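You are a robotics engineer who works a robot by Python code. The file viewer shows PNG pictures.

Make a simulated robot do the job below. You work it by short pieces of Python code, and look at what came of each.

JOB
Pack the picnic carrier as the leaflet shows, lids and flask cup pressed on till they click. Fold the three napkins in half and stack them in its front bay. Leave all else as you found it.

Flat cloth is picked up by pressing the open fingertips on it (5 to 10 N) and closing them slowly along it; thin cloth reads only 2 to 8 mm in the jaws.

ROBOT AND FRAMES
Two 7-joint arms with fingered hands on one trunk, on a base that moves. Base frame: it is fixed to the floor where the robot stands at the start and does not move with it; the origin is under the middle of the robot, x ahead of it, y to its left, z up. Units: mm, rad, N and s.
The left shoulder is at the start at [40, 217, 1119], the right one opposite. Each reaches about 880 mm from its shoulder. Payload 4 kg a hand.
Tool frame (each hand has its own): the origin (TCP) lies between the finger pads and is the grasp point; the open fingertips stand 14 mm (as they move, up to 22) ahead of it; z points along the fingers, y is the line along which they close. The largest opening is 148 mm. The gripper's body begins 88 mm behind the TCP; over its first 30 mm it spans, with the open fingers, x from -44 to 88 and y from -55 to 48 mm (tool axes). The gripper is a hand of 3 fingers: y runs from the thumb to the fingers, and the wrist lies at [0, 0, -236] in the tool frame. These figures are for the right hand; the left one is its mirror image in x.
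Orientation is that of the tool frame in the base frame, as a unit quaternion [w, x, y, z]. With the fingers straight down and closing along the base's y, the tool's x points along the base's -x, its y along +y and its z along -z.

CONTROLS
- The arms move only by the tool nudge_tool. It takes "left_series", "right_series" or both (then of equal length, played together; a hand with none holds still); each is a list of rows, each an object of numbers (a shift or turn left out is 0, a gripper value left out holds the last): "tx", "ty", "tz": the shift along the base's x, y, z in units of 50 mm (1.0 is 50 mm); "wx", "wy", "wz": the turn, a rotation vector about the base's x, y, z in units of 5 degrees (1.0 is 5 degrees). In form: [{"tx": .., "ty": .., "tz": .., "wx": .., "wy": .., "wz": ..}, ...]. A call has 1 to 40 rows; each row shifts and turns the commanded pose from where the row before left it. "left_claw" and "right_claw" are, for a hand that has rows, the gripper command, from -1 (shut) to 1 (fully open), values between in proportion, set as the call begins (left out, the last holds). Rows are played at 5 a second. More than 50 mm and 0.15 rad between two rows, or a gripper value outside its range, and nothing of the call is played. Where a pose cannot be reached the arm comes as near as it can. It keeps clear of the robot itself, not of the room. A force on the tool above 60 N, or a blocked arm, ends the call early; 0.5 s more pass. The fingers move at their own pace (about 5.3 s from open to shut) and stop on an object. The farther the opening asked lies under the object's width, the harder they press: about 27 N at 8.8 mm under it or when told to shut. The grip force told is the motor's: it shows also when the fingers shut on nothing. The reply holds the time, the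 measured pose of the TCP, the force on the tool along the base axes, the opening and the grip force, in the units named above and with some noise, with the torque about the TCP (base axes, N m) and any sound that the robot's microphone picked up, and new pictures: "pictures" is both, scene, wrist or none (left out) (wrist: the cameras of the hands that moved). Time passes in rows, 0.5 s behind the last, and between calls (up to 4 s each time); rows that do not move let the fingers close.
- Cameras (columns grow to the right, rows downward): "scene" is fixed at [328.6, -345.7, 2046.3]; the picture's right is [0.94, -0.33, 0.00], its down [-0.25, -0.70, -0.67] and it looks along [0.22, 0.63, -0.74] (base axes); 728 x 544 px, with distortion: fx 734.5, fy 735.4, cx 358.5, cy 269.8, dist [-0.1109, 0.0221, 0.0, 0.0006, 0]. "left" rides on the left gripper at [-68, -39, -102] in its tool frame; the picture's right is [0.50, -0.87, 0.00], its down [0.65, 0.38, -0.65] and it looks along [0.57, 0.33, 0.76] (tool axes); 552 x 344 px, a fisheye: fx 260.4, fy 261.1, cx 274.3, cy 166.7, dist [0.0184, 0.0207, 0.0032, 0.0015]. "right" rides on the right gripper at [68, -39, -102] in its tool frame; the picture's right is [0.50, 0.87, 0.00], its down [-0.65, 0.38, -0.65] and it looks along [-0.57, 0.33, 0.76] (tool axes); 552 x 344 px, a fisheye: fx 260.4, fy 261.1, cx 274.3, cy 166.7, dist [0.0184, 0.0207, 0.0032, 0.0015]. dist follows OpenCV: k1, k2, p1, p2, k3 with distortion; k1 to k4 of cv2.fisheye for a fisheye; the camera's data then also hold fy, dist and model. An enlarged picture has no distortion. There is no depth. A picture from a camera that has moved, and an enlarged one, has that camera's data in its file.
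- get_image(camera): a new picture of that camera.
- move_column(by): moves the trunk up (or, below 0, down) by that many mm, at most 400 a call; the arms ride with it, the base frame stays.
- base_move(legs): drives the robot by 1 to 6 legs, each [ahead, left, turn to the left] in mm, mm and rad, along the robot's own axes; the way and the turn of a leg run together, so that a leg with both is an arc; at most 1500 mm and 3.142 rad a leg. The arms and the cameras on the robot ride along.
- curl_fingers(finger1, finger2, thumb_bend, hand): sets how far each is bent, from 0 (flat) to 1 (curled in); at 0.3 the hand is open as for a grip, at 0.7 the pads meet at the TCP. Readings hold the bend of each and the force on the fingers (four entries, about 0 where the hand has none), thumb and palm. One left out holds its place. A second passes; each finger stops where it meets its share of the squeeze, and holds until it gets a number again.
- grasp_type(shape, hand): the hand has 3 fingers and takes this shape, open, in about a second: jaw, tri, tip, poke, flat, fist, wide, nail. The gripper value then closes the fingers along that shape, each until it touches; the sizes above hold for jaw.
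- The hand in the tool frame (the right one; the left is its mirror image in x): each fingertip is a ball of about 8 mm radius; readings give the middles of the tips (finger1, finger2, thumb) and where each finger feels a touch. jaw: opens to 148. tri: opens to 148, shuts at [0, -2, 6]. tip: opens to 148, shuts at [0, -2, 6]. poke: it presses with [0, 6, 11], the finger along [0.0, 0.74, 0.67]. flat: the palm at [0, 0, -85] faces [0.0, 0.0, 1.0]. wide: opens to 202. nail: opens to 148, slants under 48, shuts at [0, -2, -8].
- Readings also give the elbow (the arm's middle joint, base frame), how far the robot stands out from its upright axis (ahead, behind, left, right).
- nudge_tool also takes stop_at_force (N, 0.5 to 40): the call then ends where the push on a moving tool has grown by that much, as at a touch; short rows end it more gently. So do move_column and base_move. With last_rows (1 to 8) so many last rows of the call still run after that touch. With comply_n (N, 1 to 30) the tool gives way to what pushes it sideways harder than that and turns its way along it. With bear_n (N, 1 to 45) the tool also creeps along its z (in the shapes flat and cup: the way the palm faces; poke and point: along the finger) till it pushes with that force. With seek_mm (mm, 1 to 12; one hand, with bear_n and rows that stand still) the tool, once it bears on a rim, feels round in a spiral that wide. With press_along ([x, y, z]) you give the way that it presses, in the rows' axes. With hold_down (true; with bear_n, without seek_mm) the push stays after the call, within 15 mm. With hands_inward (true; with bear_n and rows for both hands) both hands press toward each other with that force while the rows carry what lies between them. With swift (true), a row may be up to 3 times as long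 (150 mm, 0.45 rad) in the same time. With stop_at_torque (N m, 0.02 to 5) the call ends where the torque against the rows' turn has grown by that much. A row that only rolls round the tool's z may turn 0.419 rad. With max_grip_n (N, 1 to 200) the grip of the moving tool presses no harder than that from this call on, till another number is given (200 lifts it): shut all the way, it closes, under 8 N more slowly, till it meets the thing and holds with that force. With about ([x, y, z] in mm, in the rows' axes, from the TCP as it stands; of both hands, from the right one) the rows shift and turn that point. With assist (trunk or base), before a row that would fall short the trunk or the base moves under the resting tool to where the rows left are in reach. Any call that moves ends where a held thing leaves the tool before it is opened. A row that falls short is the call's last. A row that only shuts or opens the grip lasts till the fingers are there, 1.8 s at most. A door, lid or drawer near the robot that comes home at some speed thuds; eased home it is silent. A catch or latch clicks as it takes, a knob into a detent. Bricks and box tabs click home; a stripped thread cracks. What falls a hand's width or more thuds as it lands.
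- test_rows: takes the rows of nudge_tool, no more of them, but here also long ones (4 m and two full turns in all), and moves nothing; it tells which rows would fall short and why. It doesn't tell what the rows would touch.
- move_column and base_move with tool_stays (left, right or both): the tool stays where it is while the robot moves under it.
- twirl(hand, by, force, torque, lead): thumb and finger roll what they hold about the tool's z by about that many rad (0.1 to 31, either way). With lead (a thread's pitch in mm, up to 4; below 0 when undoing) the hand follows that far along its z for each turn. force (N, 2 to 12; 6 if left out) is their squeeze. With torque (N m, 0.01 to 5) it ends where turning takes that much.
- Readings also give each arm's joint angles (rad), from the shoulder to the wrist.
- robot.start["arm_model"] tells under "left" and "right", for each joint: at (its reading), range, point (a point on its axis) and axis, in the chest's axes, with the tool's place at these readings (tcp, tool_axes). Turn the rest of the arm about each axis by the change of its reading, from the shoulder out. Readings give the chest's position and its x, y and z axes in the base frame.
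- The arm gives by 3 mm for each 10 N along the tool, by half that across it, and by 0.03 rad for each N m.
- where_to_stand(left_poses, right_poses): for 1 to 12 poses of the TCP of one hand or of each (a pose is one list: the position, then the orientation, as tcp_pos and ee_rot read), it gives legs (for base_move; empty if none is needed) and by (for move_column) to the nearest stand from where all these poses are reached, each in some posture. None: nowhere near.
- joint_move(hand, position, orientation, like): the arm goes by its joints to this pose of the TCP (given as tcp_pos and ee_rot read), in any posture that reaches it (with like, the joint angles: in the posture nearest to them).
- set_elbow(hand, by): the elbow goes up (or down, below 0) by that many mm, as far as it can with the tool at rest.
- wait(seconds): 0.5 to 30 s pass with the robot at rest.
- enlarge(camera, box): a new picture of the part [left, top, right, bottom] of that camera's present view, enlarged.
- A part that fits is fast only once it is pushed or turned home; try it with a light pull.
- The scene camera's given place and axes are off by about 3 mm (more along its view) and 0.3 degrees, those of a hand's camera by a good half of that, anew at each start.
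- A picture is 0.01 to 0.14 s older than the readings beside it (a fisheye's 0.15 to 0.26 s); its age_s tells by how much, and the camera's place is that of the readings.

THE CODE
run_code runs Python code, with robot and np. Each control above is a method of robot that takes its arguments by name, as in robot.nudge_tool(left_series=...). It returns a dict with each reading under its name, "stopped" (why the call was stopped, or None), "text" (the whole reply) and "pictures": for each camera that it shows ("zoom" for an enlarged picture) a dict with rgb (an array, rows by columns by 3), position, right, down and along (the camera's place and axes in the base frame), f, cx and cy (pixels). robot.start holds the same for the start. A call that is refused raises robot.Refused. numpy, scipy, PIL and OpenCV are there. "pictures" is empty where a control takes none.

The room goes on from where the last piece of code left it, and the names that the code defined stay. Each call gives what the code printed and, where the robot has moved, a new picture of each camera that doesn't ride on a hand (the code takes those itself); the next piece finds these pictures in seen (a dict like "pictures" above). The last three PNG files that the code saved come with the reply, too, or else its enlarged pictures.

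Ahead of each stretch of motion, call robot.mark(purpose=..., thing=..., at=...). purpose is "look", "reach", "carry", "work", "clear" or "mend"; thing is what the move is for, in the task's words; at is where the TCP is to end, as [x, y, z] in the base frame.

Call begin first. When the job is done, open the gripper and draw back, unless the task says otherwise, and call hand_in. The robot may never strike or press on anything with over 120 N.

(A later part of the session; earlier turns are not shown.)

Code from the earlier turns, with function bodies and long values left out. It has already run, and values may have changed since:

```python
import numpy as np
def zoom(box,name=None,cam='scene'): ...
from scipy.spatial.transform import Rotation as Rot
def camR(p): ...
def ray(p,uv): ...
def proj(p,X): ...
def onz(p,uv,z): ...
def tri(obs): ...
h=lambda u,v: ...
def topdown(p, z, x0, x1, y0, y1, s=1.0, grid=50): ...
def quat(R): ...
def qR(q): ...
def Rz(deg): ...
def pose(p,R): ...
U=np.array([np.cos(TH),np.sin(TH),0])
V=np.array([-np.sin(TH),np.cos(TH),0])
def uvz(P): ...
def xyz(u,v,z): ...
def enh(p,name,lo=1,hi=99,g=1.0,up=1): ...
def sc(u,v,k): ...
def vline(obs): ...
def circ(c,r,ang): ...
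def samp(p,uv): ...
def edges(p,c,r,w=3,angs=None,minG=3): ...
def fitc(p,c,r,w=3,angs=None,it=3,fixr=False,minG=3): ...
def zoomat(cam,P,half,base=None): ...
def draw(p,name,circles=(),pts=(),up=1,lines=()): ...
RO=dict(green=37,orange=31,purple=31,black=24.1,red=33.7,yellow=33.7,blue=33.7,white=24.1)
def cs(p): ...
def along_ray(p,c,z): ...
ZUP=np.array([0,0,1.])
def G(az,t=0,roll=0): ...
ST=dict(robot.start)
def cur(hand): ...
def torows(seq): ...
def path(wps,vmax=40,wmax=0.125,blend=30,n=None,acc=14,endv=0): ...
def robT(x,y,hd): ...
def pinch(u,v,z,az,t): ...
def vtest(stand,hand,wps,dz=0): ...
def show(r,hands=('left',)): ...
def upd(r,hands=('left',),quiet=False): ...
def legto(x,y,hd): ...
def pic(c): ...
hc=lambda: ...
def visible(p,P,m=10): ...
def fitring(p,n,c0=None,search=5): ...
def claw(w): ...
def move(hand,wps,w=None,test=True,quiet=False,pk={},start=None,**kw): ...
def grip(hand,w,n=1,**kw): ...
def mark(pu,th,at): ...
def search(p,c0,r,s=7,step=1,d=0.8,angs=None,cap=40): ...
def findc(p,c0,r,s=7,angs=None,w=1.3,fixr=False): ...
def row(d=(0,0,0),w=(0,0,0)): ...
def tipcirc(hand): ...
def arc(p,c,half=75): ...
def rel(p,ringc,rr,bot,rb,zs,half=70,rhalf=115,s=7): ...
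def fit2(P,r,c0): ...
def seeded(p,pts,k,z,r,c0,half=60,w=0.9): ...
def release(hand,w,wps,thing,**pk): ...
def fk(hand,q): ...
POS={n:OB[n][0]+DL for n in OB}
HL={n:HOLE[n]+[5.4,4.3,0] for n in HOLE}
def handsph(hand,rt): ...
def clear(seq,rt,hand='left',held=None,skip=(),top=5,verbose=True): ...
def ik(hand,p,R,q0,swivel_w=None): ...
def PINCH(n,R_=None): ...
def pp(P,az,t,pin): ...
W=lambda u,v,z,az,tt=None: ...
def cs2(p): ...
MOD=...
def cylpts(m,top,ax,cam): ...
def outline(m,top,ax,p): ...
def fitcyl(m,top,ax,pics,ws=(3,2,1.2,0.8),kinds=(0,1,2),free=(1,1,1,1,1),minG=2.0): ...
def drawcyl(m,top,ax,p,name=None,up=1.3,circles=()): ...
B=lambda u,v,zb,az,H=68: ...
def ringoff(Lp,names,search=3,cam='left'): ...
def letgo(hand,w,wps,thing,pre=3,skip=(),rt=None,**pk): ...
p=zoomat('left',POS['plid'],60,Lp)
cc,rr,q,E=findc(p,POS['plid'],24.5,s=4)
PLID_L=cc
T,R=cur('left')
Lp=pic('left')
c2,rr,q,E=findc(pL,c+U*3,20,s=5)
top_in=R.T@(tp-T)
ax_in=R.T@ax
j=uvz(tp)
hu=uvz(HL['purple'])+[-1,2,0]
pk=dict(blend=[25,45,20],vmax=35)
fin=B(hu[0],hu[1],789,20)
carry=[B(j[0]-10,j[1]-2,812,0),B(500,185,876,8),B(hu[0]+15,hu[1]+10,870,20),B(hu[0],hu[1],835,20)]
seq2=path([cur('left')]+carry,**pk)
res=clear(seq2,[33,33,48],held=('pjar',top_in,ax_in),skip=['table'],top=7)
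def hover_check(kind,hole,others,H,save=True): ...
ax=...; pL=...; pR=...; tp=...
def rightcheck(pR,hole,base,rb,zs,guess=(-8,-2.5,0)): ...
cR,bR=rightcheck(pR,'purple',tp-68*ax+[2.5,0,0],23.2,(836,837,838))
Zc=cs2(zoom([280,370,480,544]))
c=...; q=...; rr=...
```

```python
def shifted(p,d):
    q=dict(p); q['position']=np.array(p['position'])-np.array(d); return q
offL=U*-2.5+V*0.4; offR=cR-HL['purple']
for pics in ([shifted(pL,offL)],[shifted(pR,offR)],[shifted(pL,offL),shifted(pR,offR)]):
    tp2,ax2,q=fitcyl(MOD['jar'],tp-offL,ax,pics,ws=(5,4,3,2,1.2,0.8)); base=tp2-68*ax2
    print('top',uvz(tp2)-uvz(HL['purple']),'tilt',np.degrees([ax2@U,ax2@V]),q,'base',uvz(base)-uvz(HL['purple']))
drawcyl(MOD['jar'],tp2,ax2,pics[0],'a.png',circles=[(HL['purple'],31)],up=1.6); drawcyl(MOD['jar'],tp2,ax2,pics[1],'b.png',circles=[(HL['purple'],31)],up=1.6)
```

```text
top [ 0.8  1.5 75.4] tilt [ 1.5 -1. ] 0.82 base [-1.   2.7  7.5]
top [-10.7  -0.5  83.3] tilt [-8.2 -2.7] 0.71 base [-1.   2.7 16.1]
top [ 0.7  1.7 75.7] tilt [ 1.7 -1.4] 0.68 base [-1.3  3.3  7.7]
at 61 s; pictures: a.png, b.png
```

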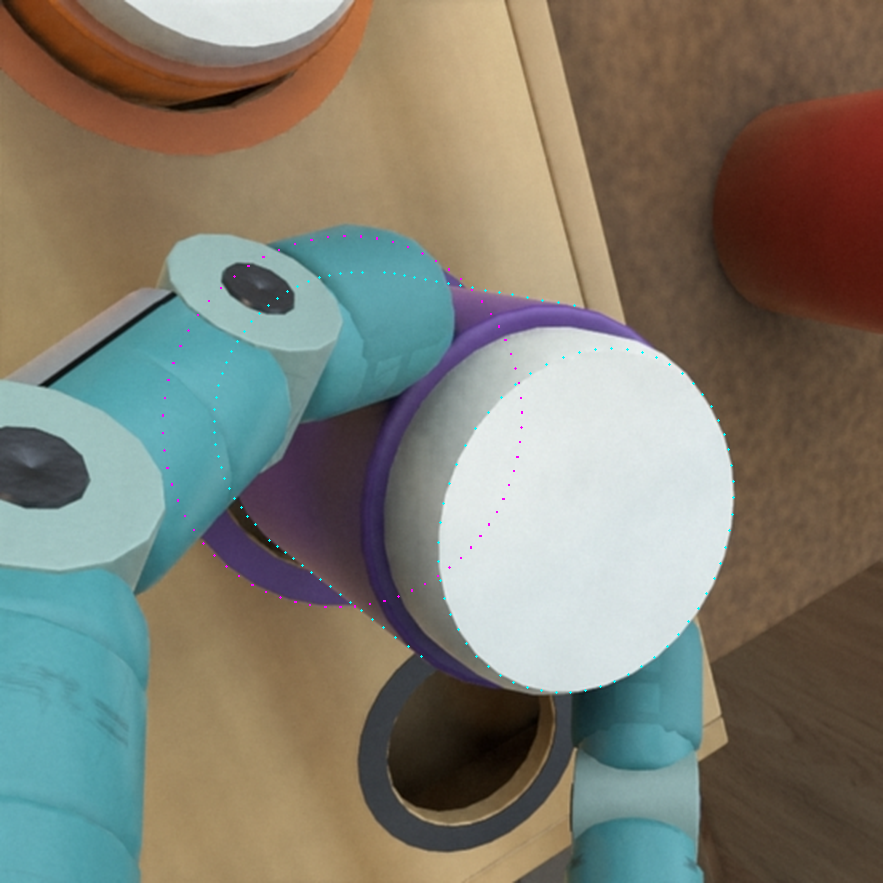

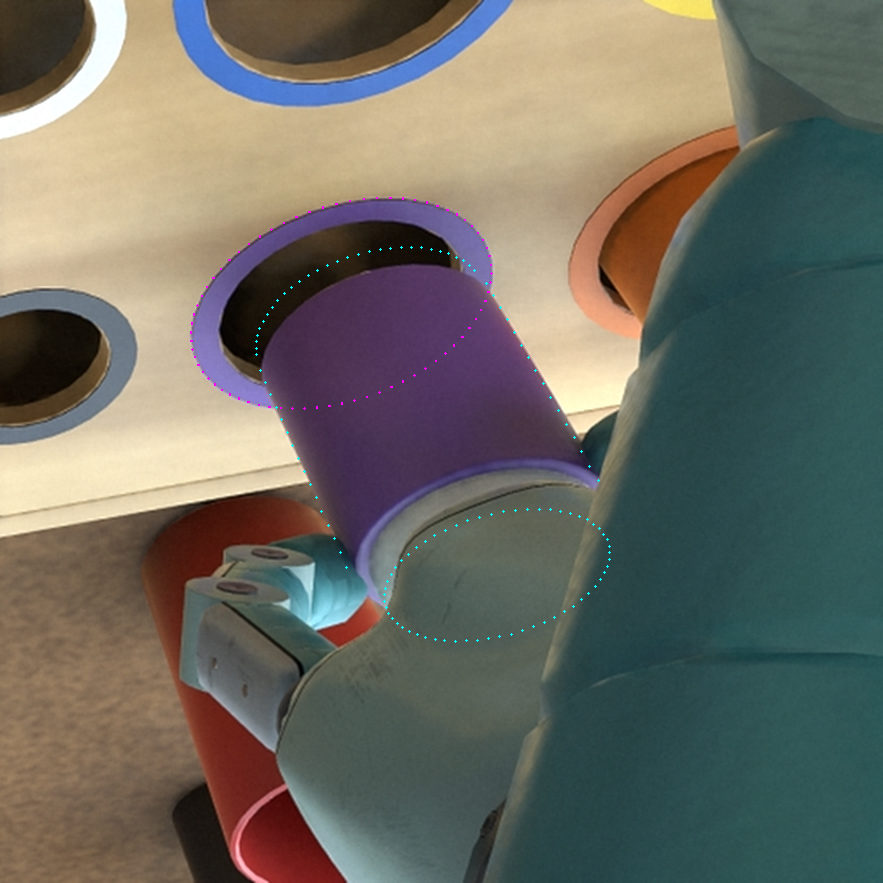

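```python
T,R=cur('left')
mark('carry','purple jar',T-V*3+[0,0,-47])
rows=[row(-V*2.9+[0,0,-2]),row((0,0,-4))]+[row(V*0.08+[0,0,-5])]*8+[row((0,0,-3))]*2
print(robot.test_rows(left_series=rows)['text'][:30])
r=upd(robot.nudge_tool(left_series=rows,stop_at_force=3))
T,R=cur('left'); Lp=pic('left'); tp0=T+R@top_in
pL=zoomat('left',tp0-[0,0,20],85,Lp)
tp,ax,q=fitcyl(MOD['jar'],tp0,R@ax_in,[pL],kinds=(0,2)); print(uvz(tp),'tilt',np.degrees([ax@U,ax@V]),q,'base',uvz(tp-68*ax),'moved in hand',tp-tp0)
drawcyl(MOD['jar'],tp,ax,pL,'a.png')
Rp=pic('right'); pR=zoomat('right',tp0-[0,0,20],40,Rp); draw(pR,'c.png',up=1.3)
```

```text
every row is in reach
left fin
t 64.3 stopped: stopped in row 12 (left hand): the force on the tool changed by as much as was asked; the commanded pose now lies on the row's line, as far along as the tool got
left uvz [341.7 120.  857.6] F [-0.3, 0.1, -0.4] T [0.12, -0.05, 0.02] w 51.8 gf 6.9 bend [0.56, 0.56, 0.49] ff [7.5, 7.6, 0.1, 0.0, 0.1, 0.0]
  tips [[-28.9, 13.2, 11.4], [28.0, 11.9, 10.8], [0.1, -47.0, 5.9]] q [1.777, 0.822, -2.115, 2.086, -2.782, 2.056, 1.761] elbow [ 284.9  313.2 1158. ]
  extra {'left_touch': [[-24.0, 12.9, 11.5], [24.7, 12.0, 10.5], None], "left joints allow a turn about the tool's z of": [5.061, -1.222], 'stopped in row 12 (left hand)': "the force on the tool changed by as much as was asked; the commanded pose now lies on the row's line, as far along as the tool got"}
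[340.4 118.9 859.2] tilt [ 1.2 -0.9] 0.9 base [339.  120.  791.2] moved in hand [-0.9  1.   1.8]
at 64 s; pictures: scene, a.png, c.png
```

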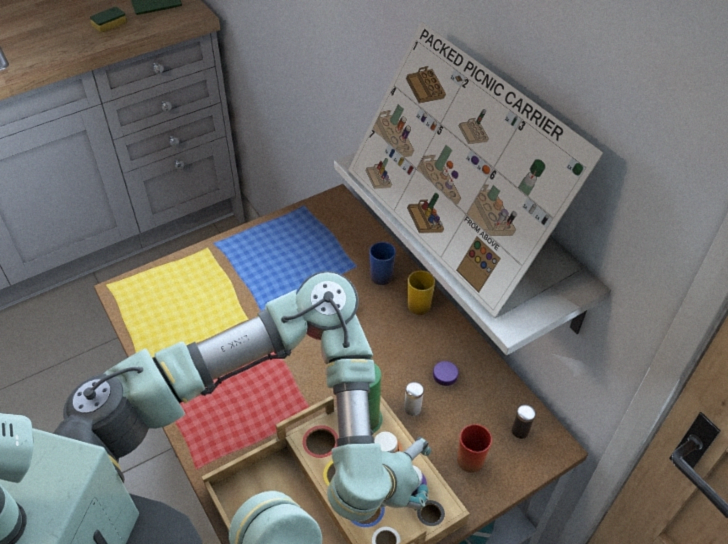

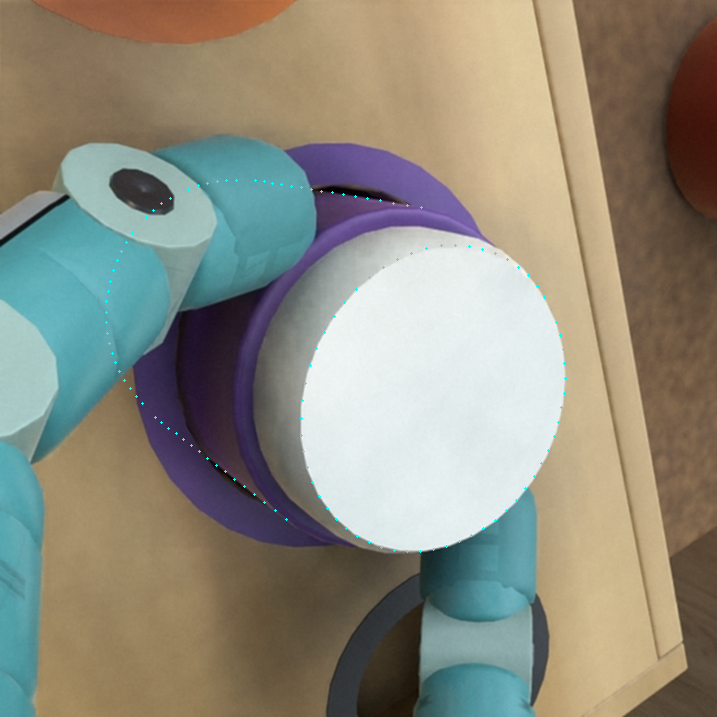

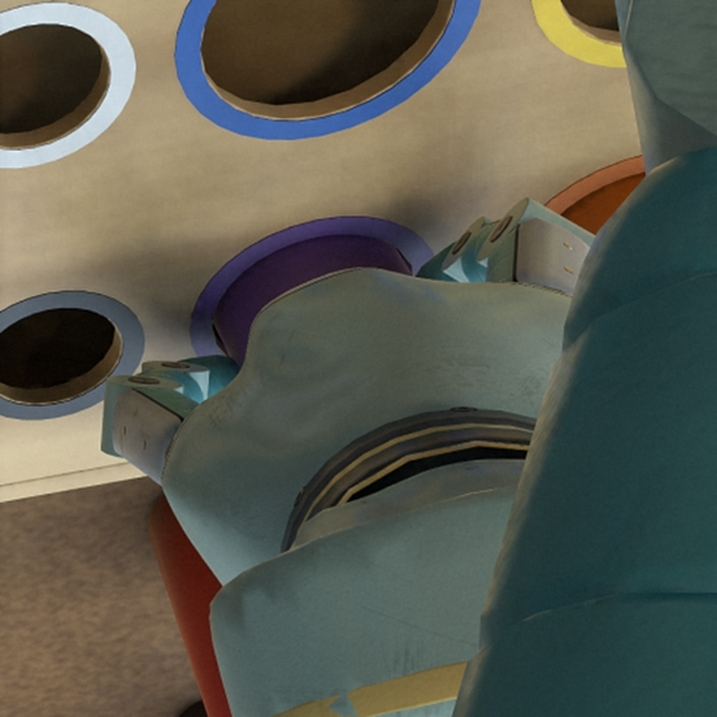

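```python
POS['pjar']=np.r_[tp[:2],858.5]; POS['ojar']=xyz(339.9,196.7,858.5); POS['plid']=PLID_L.copy()
T,R=cur('left'); up=(T+[0,0,48],R)
tipc=np.array([0,0,5.])
def C(u,v,z,az,tt=0): return pp(xyz(u,v,z),az,tt,tipc)
lu=uvz(POS['plid'])
reach=[C(470,185,912,15,36),C(lu[0]-5,lu[1]-12,850,10,20),C(lu[0],lu[1],812,10,5),C(lu[0],lu[1],789.5,10,3)]
pk=dict(blend=[50,30,12])
clear(path([up]+reach,**pk),46,skip=['table'],top=6)
print(robot.test_rows(left_series=torows([cur('left'),up]+reach))['text'])
r=letgo('left',72,[up],'purple jar',skip=['deck'])
Lp=pic('left'); p=zoomat('left',POS['pjar'],60,Lp); c,rr,q,E=findc(p,POS['pjar'],20,s=3); print('pjar top',uvz(c),rr,q)
```

```text
clearance: [(5, 'shelf', 'wrist', 8.3), (13, 'salt', 'f1', 6.3), (15, 'plid', 'th', 13.0), (15, 'rtum', 'f2', 5.3), (22, 'ojar', 'f1', 2.0), (24, 'pjar', 'f2', 1.3)] of 13
every row is in reach
left fingertips at the last pose, as now bent (base frame): [[765.0, 423.0, 783.0], [786.0, 369.0, 783.0], [831.0, 417.0, 791.0]]
  clearance: [(10, 'pjar', 'f2', 1.3), (14, 'hR', 'f2', 0.0), (19, 'ojar', 'f1', 1.7), (51, 'table', 'f2', 0.0), (60, 'flask', 'cam', 0.0)] of 4
t 67.7 stopped: None
left uvz [341.5 120.2 906.4] F [-0.6, -0.2, -0.5] T [0.14, -0.08, 0.03] w 72.5 gf 0.1 bend [0.5, 0.5, 0.5] ff [0.0, 0.0, 0.1, 0.0, 0.0, 0.1]
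  tips [[-38.0, 21.7, 6.0], [37.9, 21.7, 5.9], [-0.1, -44.3, 5.9]] q [1.895, 0.836, -2.098, 2.112, -2.717, 2.117, 1.677] elbow [ 280.6  322.3 1189. ]
  extra {"left joints allow a turn about the tool's z of": [5.061, -1.396]}
pjar top [340.8 118.9 858.5] 20.05462148391169 0.8888888888888888
at 68 s; pictures: scene, 250_zoom.png
```

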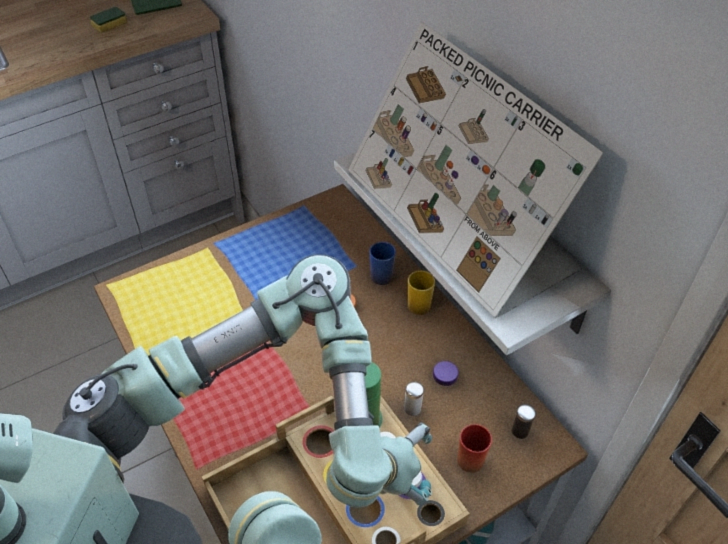

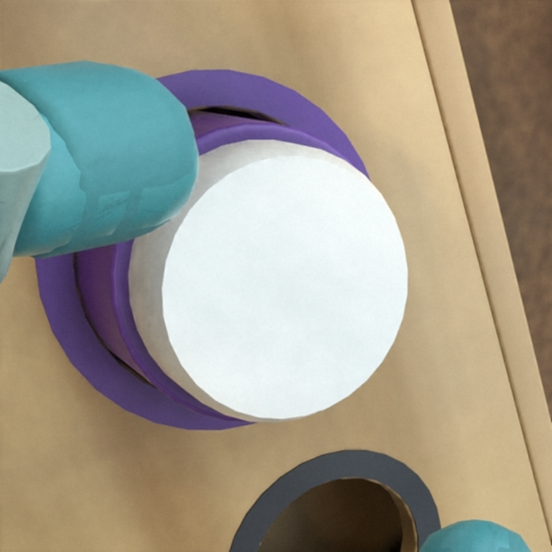

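```python
POS['pjar']=c.copy()
reach=[C(460,185,915,15,38),C(565,235,868,12,38),C(lu[0]+2,lu[1]-4,822,10,24),C(lu[0],lu[1],806,10,7),C(lu[0],lu[1],789.8,10,3)]
pk=dict(blend=[50,40,25,10])
res=clear(path([cur('left')]+reach,**pk),46,skip=['table'],top=6)
if res[0][0]>=9:
    mark('reach','purple lid',reach[-1][0])
    r=move('left',reach,w=76,pk=pk)
    T,R=cur('left'); Lp=pic('left')
    p=zoomat('left',POS['plid'],80,Lp); c,rr,q,E=findc(p,POS['plid'],24.6,s=4); print('lid top',uvz(c),rr,q,'rel (u,v)',uvz(c)-uvz(T+R@tipc))
    draw(Lp,'b.png',[(c,rr)],pts=[T+R@np.array(x) for x in ST['left_fingertips']],up=2)
    pS=cs2(zoomat('scene',POS['plid']+[0,0,20],50)); draw(pS,'c.png',up=1.3)
```

```text
clearance: [(12, 'rtum', 'f2', 5.7), (14, 'plid', 'f1', 10.3), (23, 'ojar', 'f1', 2.0), (24, 'salt', 'f1', 6.0), (25, 'flask', 'f1', 4.3), (25, 'pjar', 'f2', 1.3)] of 15
t 71.4 stopped: None
left uvz [551.4 297.1 795.5] F [-0.2, 0.1, 2.7] T [0.0, 0.03, 0.02] w 75.9 gf 0.1 bend [0.5, 0.5, 0.49] ff [1.6, 1.0, 0.0, 0.0, 0.1, 0.1]
  tips [[-39.0, 23.0, 5.8], [40.1, 22.9, 6.4], [-0.4, -46.4, 5.7]] q [1.553, 1.045, -1.96, 0.761, -1.733, 1.475, 0.218] elbow [ 281.   390.5 1104. ]
  extra {'left_touch': [[-38.1, 27.8, 14.8], [38.1, 27.1, 14.5], None], "left joints allow a turn about the tool's z of": [3.142, -2.793]}
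  rows 15 err [ 0.4 -0.4  0.7] [-0.2  0.1 -0. ]
lid top [551.7 298.1 796.2] 24.56962809840096 0.9777777777777777 rel (u,v) [0.1 1.  5.7]
at 71 s; pictures: scene, b.png, c.png
```

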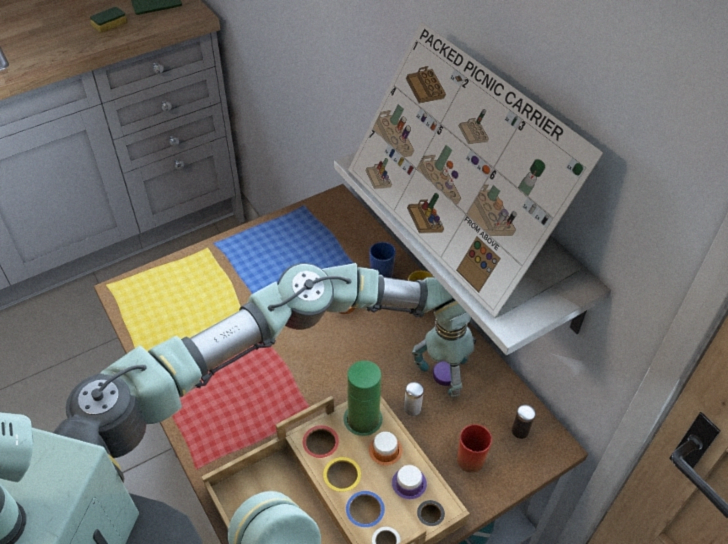

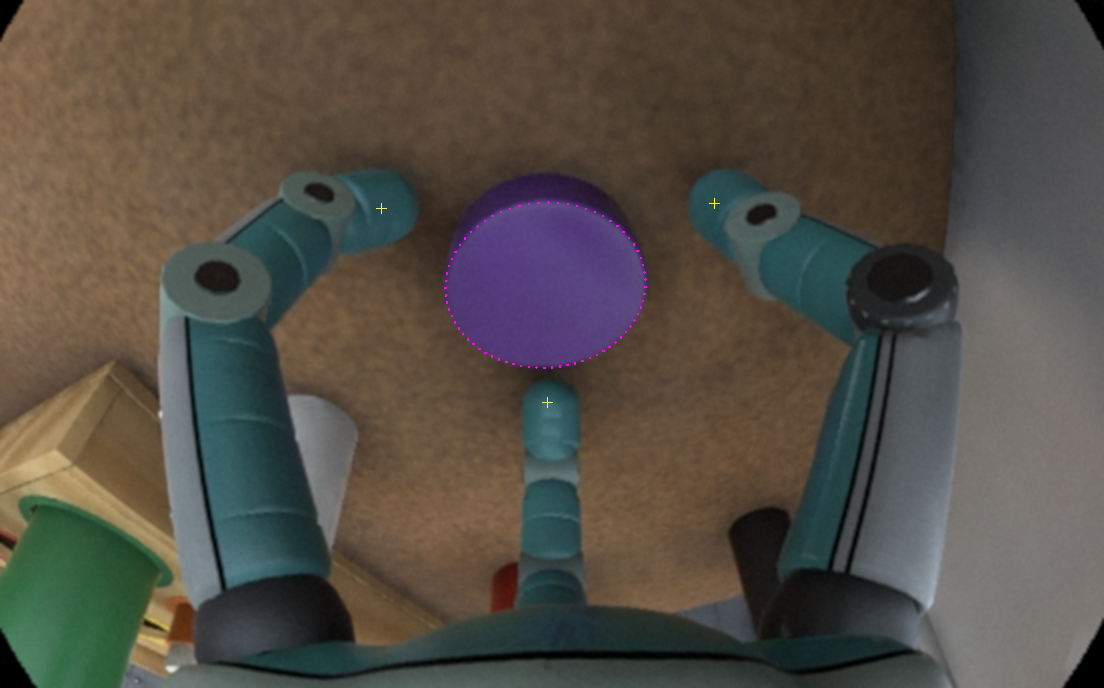

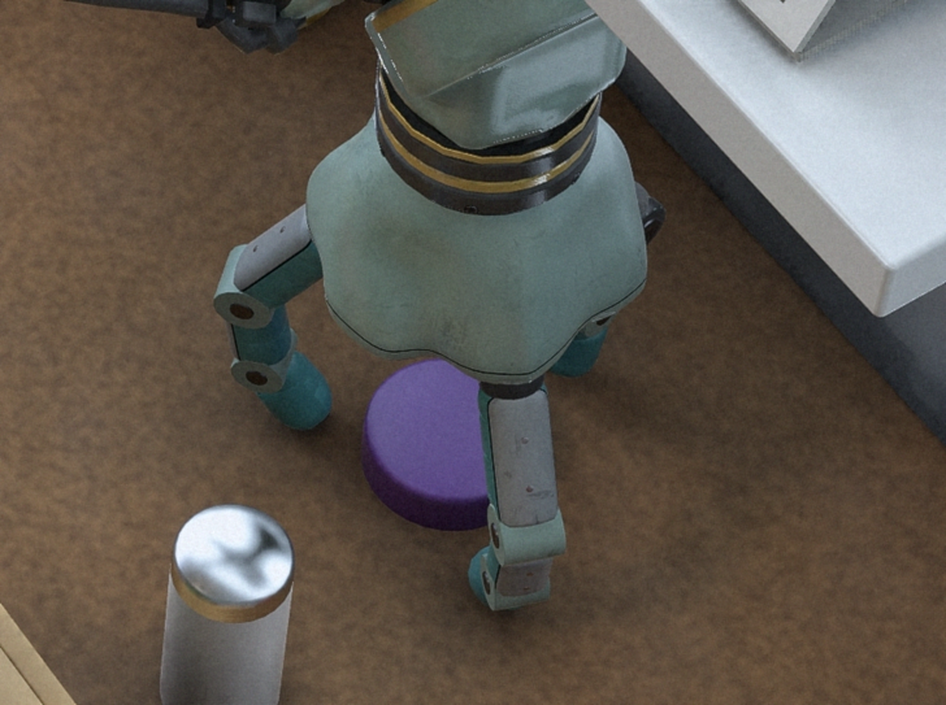

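```python
ZT=779.5
mark('reach','purple lid',cur('left')[0]+[0,0,1])
r=upd(robot.nudge_tool(left_series=[row(V*0.5+[0,0,1.4])]+[row()]*6,left_claw=-1))
T,R=cur('left'); Lp=pic('left')
pL=zoomat('left',c,80,Lp); tp,ax,q=fitcyl(MOD['lid'],c,ZUP,[pL]); print(uvz(tp),'tilt',np.degrees([ax@U,ax@V]),q,'tool',R.T@(tp-T)); drawcyl(MOD['lid'],tp,ax,pL,'a.png')
c2,rr,q,E=findc(pL,c,24.6,s=3); print(uvz(c2),rr,q,R.T@(c2-T))
pS=cs2(zoomat('scene',POS['plid']+[0,0,0],45)); drawcyl(MOD['lid'],c2,ZUP,pS,'c.png')
```

```text
t 73.8 stopped: None
left uvz [551.7 297.7 796. ] F [-0.3, -0.1, -0.3] T [0.02, -0.05, 0.01] w 45.4 gf 27.4 bend [0.57, 0.58, 0.59] ff [24.5, 23.3, 0.1, 0.0, 24.1, 0.0]
  tips [[-27.8, 15.9, 6.0], [26.7, 15.4, 5.0], [1.0, -25.1, 4.9]] q [1.555, 1.049, -1.96, 0.763, -1.735, 1.477, 0.218] elbow [ 281.2  391.5 1104. ]
  extra {'left_mean force': [-0.4, -0.24, 0.46], 'left_touch': [[-24.5, 15.8, 4.8], [21.4, 14.4, 4.8], [-0.6, -21.7, 4.2]], 'right_mean force': [0.1, 0.06, 0.11], "left joints allow a turn about the tool's z of": [3.142, -2.793]}
[548.9 297.2 797.3] tilt [-2.7  0.8] 0.84 tool [-0.   2.8 -1.4]
[549.1 296.4 796.2] 25.028231251624725 0.8111111111111111 [ 0.8  2.8 -0.3]
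at 74 s; pictures: scene, a.png, c.png
```

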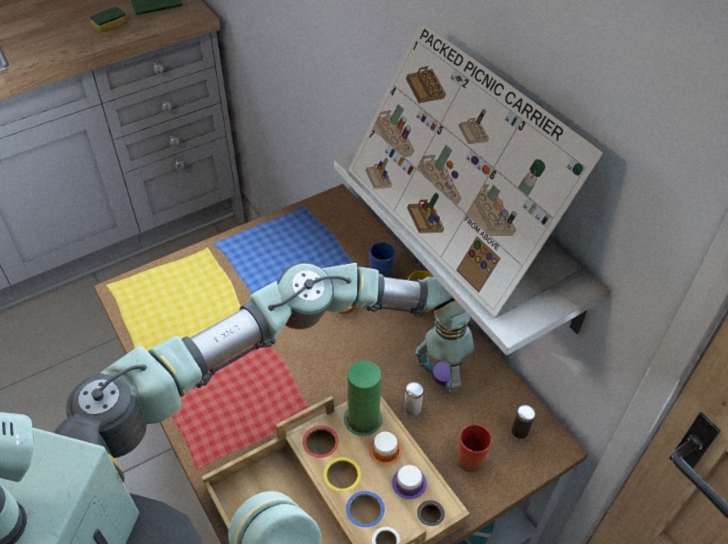

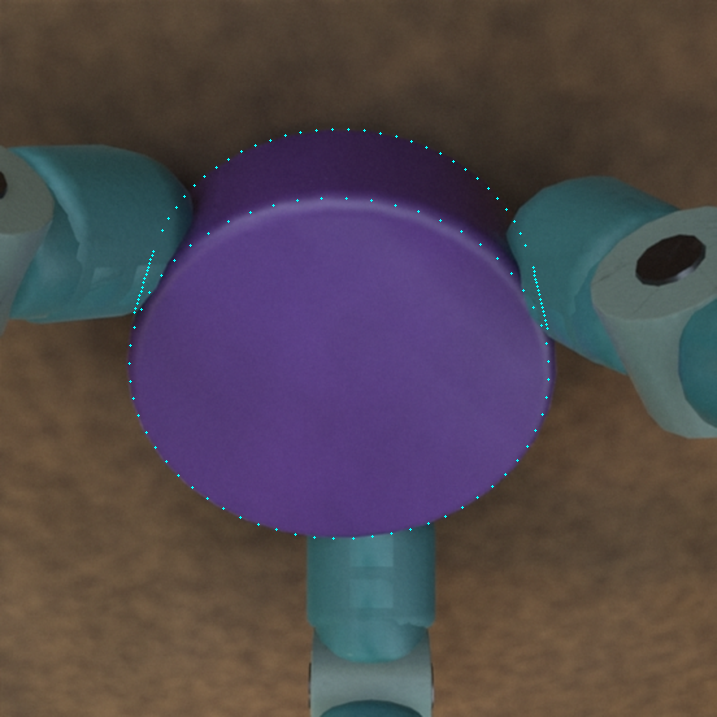

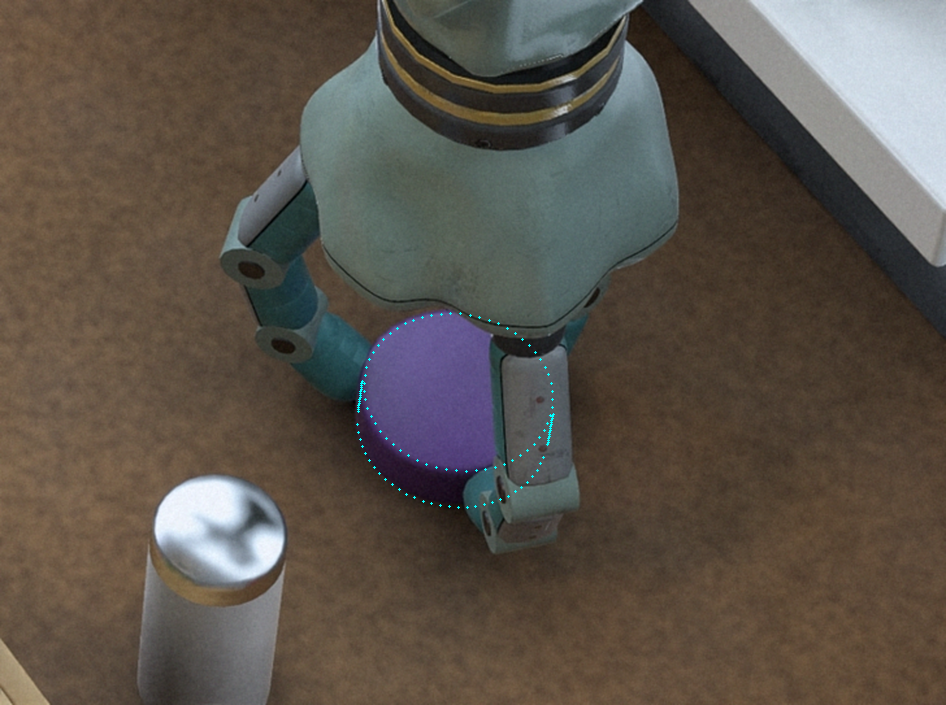

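```python
tpb,axb,q=fitcyl(MOD['lid'],c,ZUP,[p]); print('before',uvz(tpb),'tilt',np.degrees([axb@U,axb@V]),q)
axc=ax-(axb-ZUP); axc/=np.linalg.norm(axc); print('now, bias removed',np.degrees([axc@U,axc@V]))
top_in=R.T@(tp-(tpb-c)-T); ax_in=R.T@axc; print('top_in',top_in,'ax_in',np.degrees(ax_in[:2]))
def levelR(Rn,ax_in):
    a=Rn@ax_in; w=np.cross(a,ZUP); return Rot.from_rotvec(w/np.linalg.norm(w)*np.arcsin(np.linalg.norm(w))).as_matrix()@Rn if np.linalg.norm(w)>1e-9 else Rn
Rf=levelR(G(15),ax_in); jt=POS['pjar']
fin=(np.r_[jt[:2],858.5+17+5]-Rf@top_in,Rf)
carry=[C(lu[0],lu[1],812,10,8),C(lu[0]+2,lu[1]-25,835,10,27),C(540,205,880,12,36),C(420,160,908,15,18),(fin[0]+[0,0,20],Rf),fin]
pk=dict(blend=[12,25,45,40,15],vmax=38)
res=clear(path([cur('left')]+carry,**pk),30,held=('plid',top_in,ax_in),skip=['table'],top=7)
```

```text
before [551.4 297.5 795.2] tilt [-0.5  0.6] 0.93
now, bias removed [-2.2  0.2]
top_in [-0.6  2.4 -2.4] ax_in [-0.4 -0.7]
  clearance: [(5, 'pjar', 'held', 15.0), (8, 'pjar', 'f1', 15.0), (12, 'rtum', 'f2', 8.3), (21, 'rtum', 'held', 8.7), (27, 'shelf', 'wrist', 3.3), (28, 'flask', 'cam', 15.0), (28, 'ojar', 'f1', 15.0)] of 15
at 74 s; pictures: none, as the robot has not moved
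```

```python
carry=[C(lu[0],lu[1],812,10,8),C(lu[0]+2,lu[1]-25,835,10,27),C(535,208,893,12,37),C(420,165,918,15,20),(fin[0]+[0,0,22],Rf),fin]
res=clear(path([cur('left')]+carry,**pk),30,held=('plid',top_in,ax_in),skip=['table','pjar'],top=7)
def lidcheck(jar):
    T,R=cur('left'); Lp=pic('left'); tp0=T+R@top_in
    pL=zoomat('left',tp0-[0,0,15],80,Lp); tp,ax,q=fitcyl(MOD['lid'],tp0,R@ax_in,[pL],ws=(2,1.2,.8)); print('lid',uvz(tp),'tilt',np.degrees([ax@U,ax@V]),q,'vs planned',tp-tp0)
    print('jar',uvz(POS[jar]))
    drawcyl(MOD['lid'],tp,ax,pL,'a.png',up=1.5,circles=[(POS[jar]-[0,0,10.5],23.6)])
    pS=cs2(zoomat('scene',tp0-[0,0,15],45)); drawcyl(MOD['lid'],tp,ax,pS,'b.png',circles=[(POS[jar]-[0,0,10.5],23.6)])
    Rp=pic('right'); pR=zoomat('right',tp0-[0,0,20],30,Rp); draw(pR,'c.png',up=1.3)
    return tp,ax,Lp,pL,pS,pR
if res[0][0]>=12:
    mark('carry','purple lid',fin[0]-[0,0,15])
    r=move('left',carry,pk=pk)
    tp,ax,Lp,pL,pS,pR=lidcheck('pjar'); ro=ringoff(Lp,['purple','black','blue','white'])
```

```text
clearance: [(23, 'rtum', 'f2', 8.7), (27, 'shelf', 'wrist', 3.3), (28, 'flask', 'cam', 16.0), (28, 'ojar', 'f1', 16.0), (30, 'ojar', 'held', 15.7), (32, 'rtum', 'held', 9.0), (32, 'salt', 'f1', 5.7)] of 16
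t 77.7 stopped: None
left uvz [341.3 118.7 879. ] F [-0.1, -0.4, 0.3] T [0.07, -0.03, 0.01] w 45.4 gf 27.1 bend [0.57, 0.58, 0.59] ff [26.5, 25.2, 0.1, 0.0, 22.4, 0.1]
  tips [[-27.8, 15.9, 6.0], [26.1, 16.0, 5.6], [1.0, -25.1, 4.9]] q [1.817, 1.035, -1.923, 1.756, -2.005, 1.7, 1.222] elbow [ 279.6  388.8 1160. ]
  extra {'left_touch': [[-24.1, 16.0, 4.7], [21.7, 14.9, 4.5], [-1.1, -20.7, 3.4]], "left joints allow a turn about the tool's z of": [4.189, -1.92]}
  rows 16 err [-1.9 -0.6  0.9] [-0.1  0.1 -0.1]
lid [338.4 118.  880. ] tilt [0.1 1.5] 0.67 vs planned [-0.3 -0.7 -1.3]
jar [340.8 118.9 858.5]
  purple off uv [-0.2  0.9] dr -0.32 q 0.74 84
  black off uv [-0.7  1.9] dr -0.18 q 0.64 86
  blue off uv [0.5 1. ] dr -0.31 q 0.74 88
  white off uv [0.1 1.7] dr -0.25 q 1.0 90
at 78 s; pictures: scene, a.png, b.png, c.png
```

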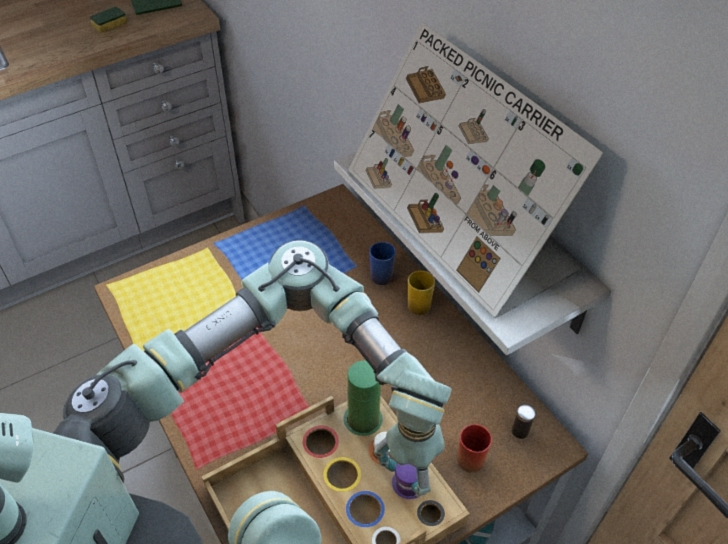

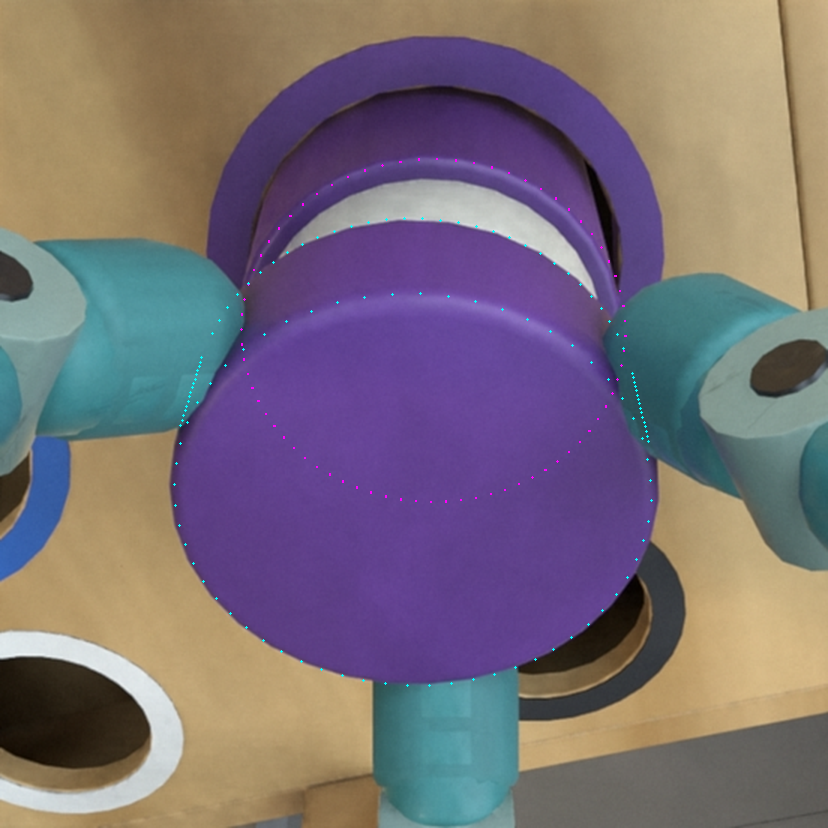

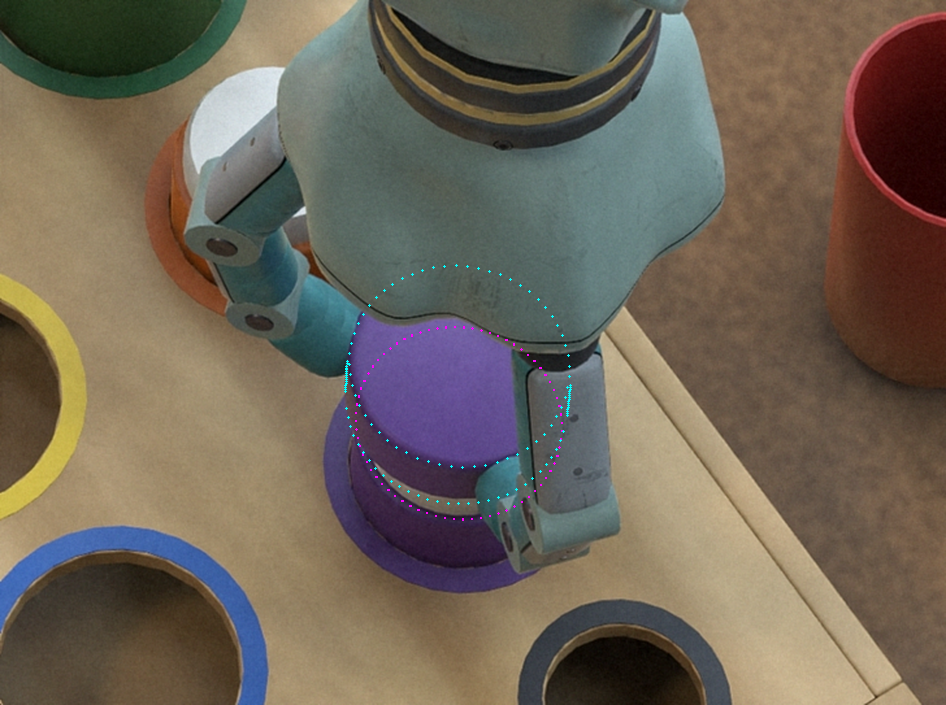

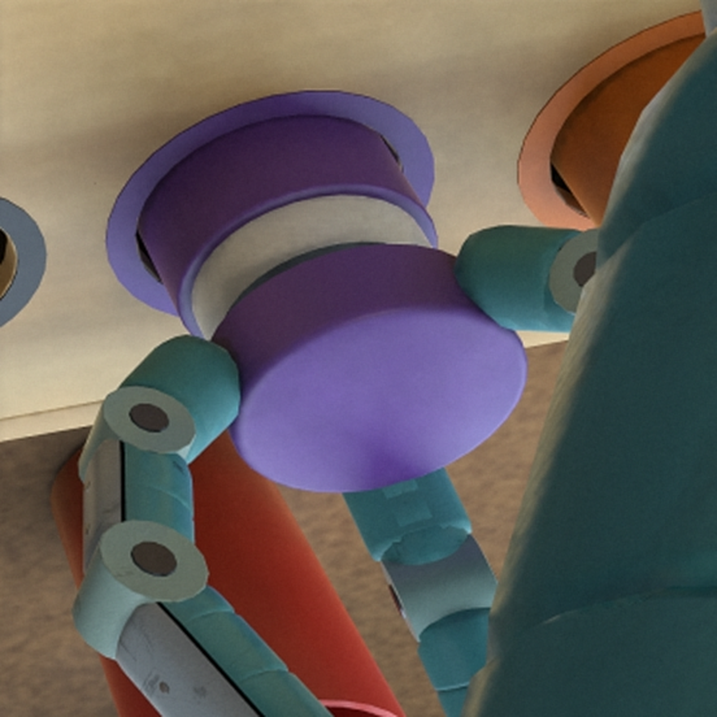

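```python
T,R=cur('left'); d=U*2.0+V*0.7
mark('carry','purple lid',T+d-[0,0,17])
r=upd(robot.nudge_tool(left_series=[row(d+[0,0,-1])]+[row((0,0,-2.5))]*9,stop_at_force=6))
T,R=cur('left'); print('lid top',uvz(T+R@top_in))
Rp=pic('right'); pR=zoomat('right',tp-[0,0,30],30,Rp); draw(pR,'c.png',up=1.3)
```

```text
t 80.4 stopped: stopped in row 10 (left hand): the force on the tool changed by as much as was asked; the commanded pose now lies on the row's line, as far along as the tool got
left uvz [343.9 118.9 861.7] F [-0.6, 0.7, 2.7] T [0.04, -0.04, 0.01] w 45.4 gf 27.3 bend [0.57, 0.58, 0.59] ff [28.4, 26.0, 0.0, 0.0, 21.6, 0.0]
  tips [[-28.5, 17.0, 5.2], [26.1, 16.0, 5.6], [1.0, -25.1, 4.9]] q [1.773, 1.033, -1.92, 1.744, -2.012, 1.662, 1.232] elbow [ 280.4  387.6 1151. ]
  extra {'left_touch': [[-24.6, 14.8, 5.1], [21.2, 14.2, 5.5], [-1.1, -20.4, 3.4]], "left joints allow a turn about the tool's z of": [4.189, -1.92], 'stopped in row 10 (left hand)': "the force on the tool changed by as much as was asked; the commanded pose now lies on the row's line, as far along as the tool got"}
lid top [341.4 118.9 864.1]
at 80 s; pictures: scene, c.png
```

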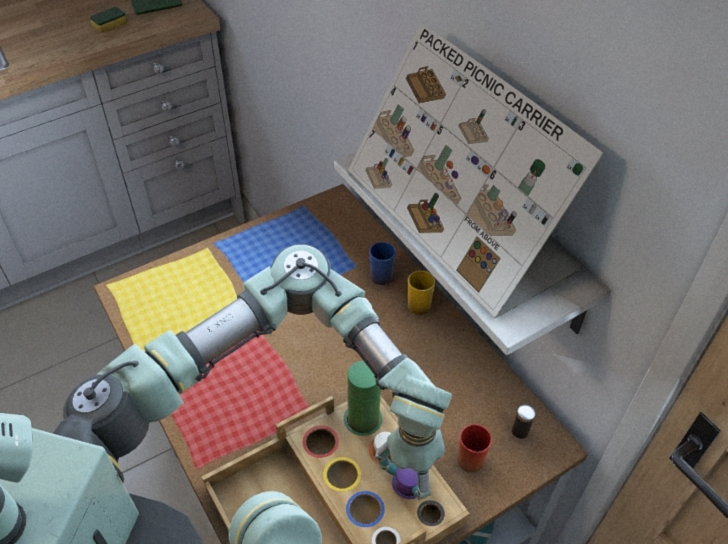

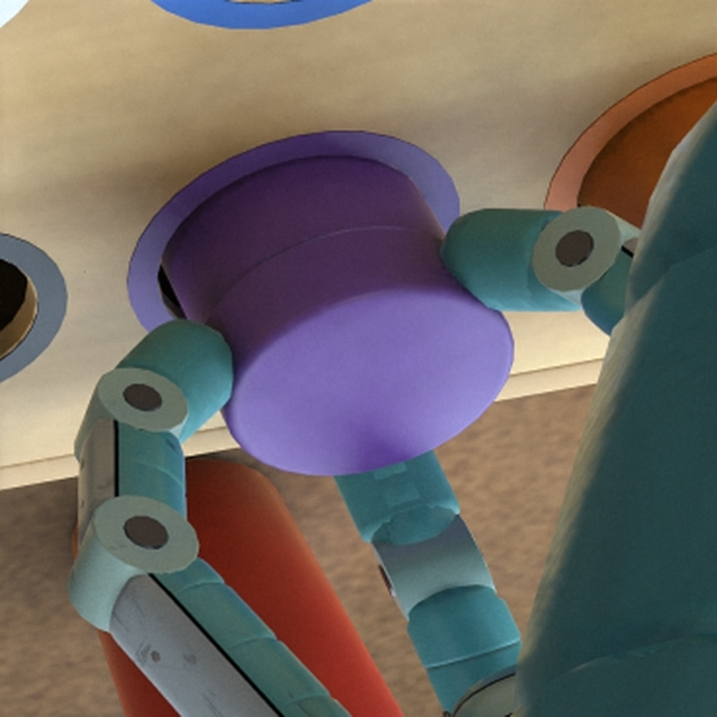

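```python
T,R=cur('left')
mark('work','purple lid',T+[0,0,-2])
r=upd(robot.nudge_tool(left_series=[row((0,0,-1.5))]*8,stop_at_force=30)); Tp=T.copy()
T,R=cur('left'); print('lid top',uvz(T+R@top_in))
Rp=pic('right'); pR=zoomat('right',tp-[0,0,30],30,Rp); draw(pR,'c.png',up=1.3)
```

```text
t 82.4 stopped: None
left uvz [343.5 119.4 859.3] F [-1.6, 2.4, 20.3] T [0.09, -0.04, 0.02] w 45.4 gf 27.3 bend [0.57, 0.59, 0.59] ff [27.9, 24.8, 0.1, 0.0, 26.4, 0.1]
  tips [[-28.0, 16.6, 5.1], [26.5, 15.4, 5.4], [1.0, -25.1, 4.9]] q [1.761, 1.035, -1.916, 1.738, -2.014, 1.651, 1.234] elbow [ 280.4  387.6 1149. ]
  extra {'left_touch': [[-24.3, 15.7, 5.2], [22.0, 13.9, 5.4], [-1.2, -21.3, 3.7]], "left joints allow a turn about the tool's z of": [4.189, -2.269], 'heard': 'snap'}
lid top [341.  119.3 861.6]
at 82 s; pictures: scene, c.png
```

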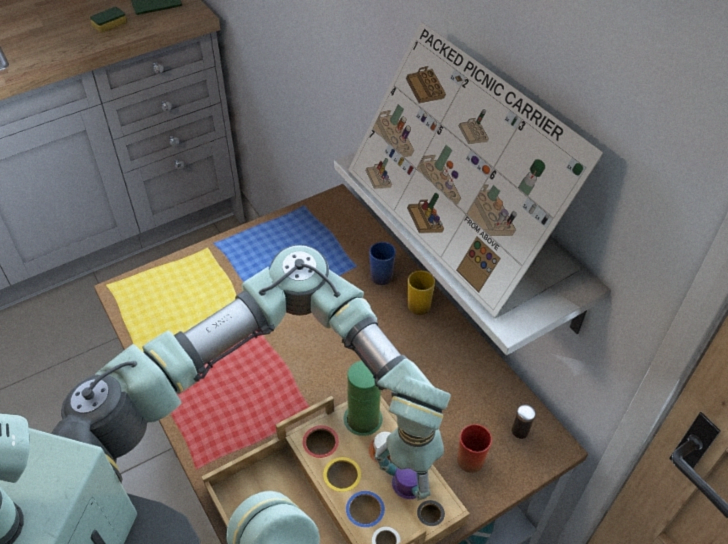

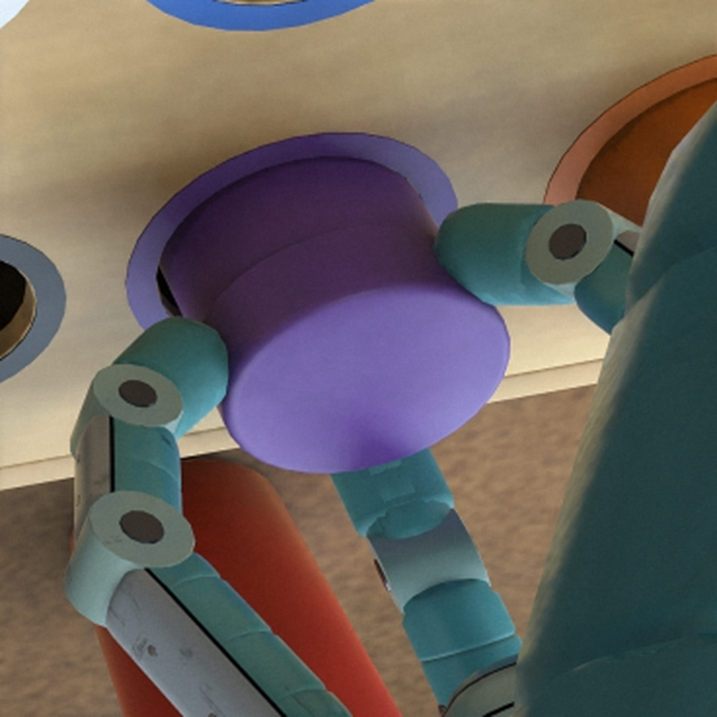

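```python
T,R=cur('left')
mark('work','purple lid',T+[0,0,6])
r=upd(robot.nudge_tool(left_series=[row((0,0,6)),row((0,0,6)),row((0,0,5)),row(),row()]))
Rp=pic('right'); pR=zoomat('right',tp-[0,0,30],30,Rp); draw(pR,'c.png',up=1.3)
```

```text
t 84.1 stopped: None
left uvz [343.6 119.8 865.3] F [0.0, 0.0, -0.9] T [-0.03, 0.01, -0.02] w 45.4 gf 26.7 bend [0.57, 0.59, 0.59] ff [26.5, 25.2, 0.0, 0.0, 26.7, 0.1]
  tips [[-28.0, 16.6, 5.1], [26.5, 15.4, 5.4], [1.0, -25.1, 4.9]] q [1.778, 1.037, -1.916, 1.749, -2.016, 1.676, 1.227] elbow [ 279.6  388.8 1152. ]
  extra {'left_mean force': [0.0, -0.19, -1.21], 'left_touch': [[-24.4, 15.0, 5.0], [21.4, 14.0, 4.8], [-1.2, -21.0, 3.8]], 'right_mean force': [0.01, -0.12, 0.08], "left joints allow a turn about the tool's z of": [4.189, -1.92]}
at 84 s; pictures: scene, c.png
```

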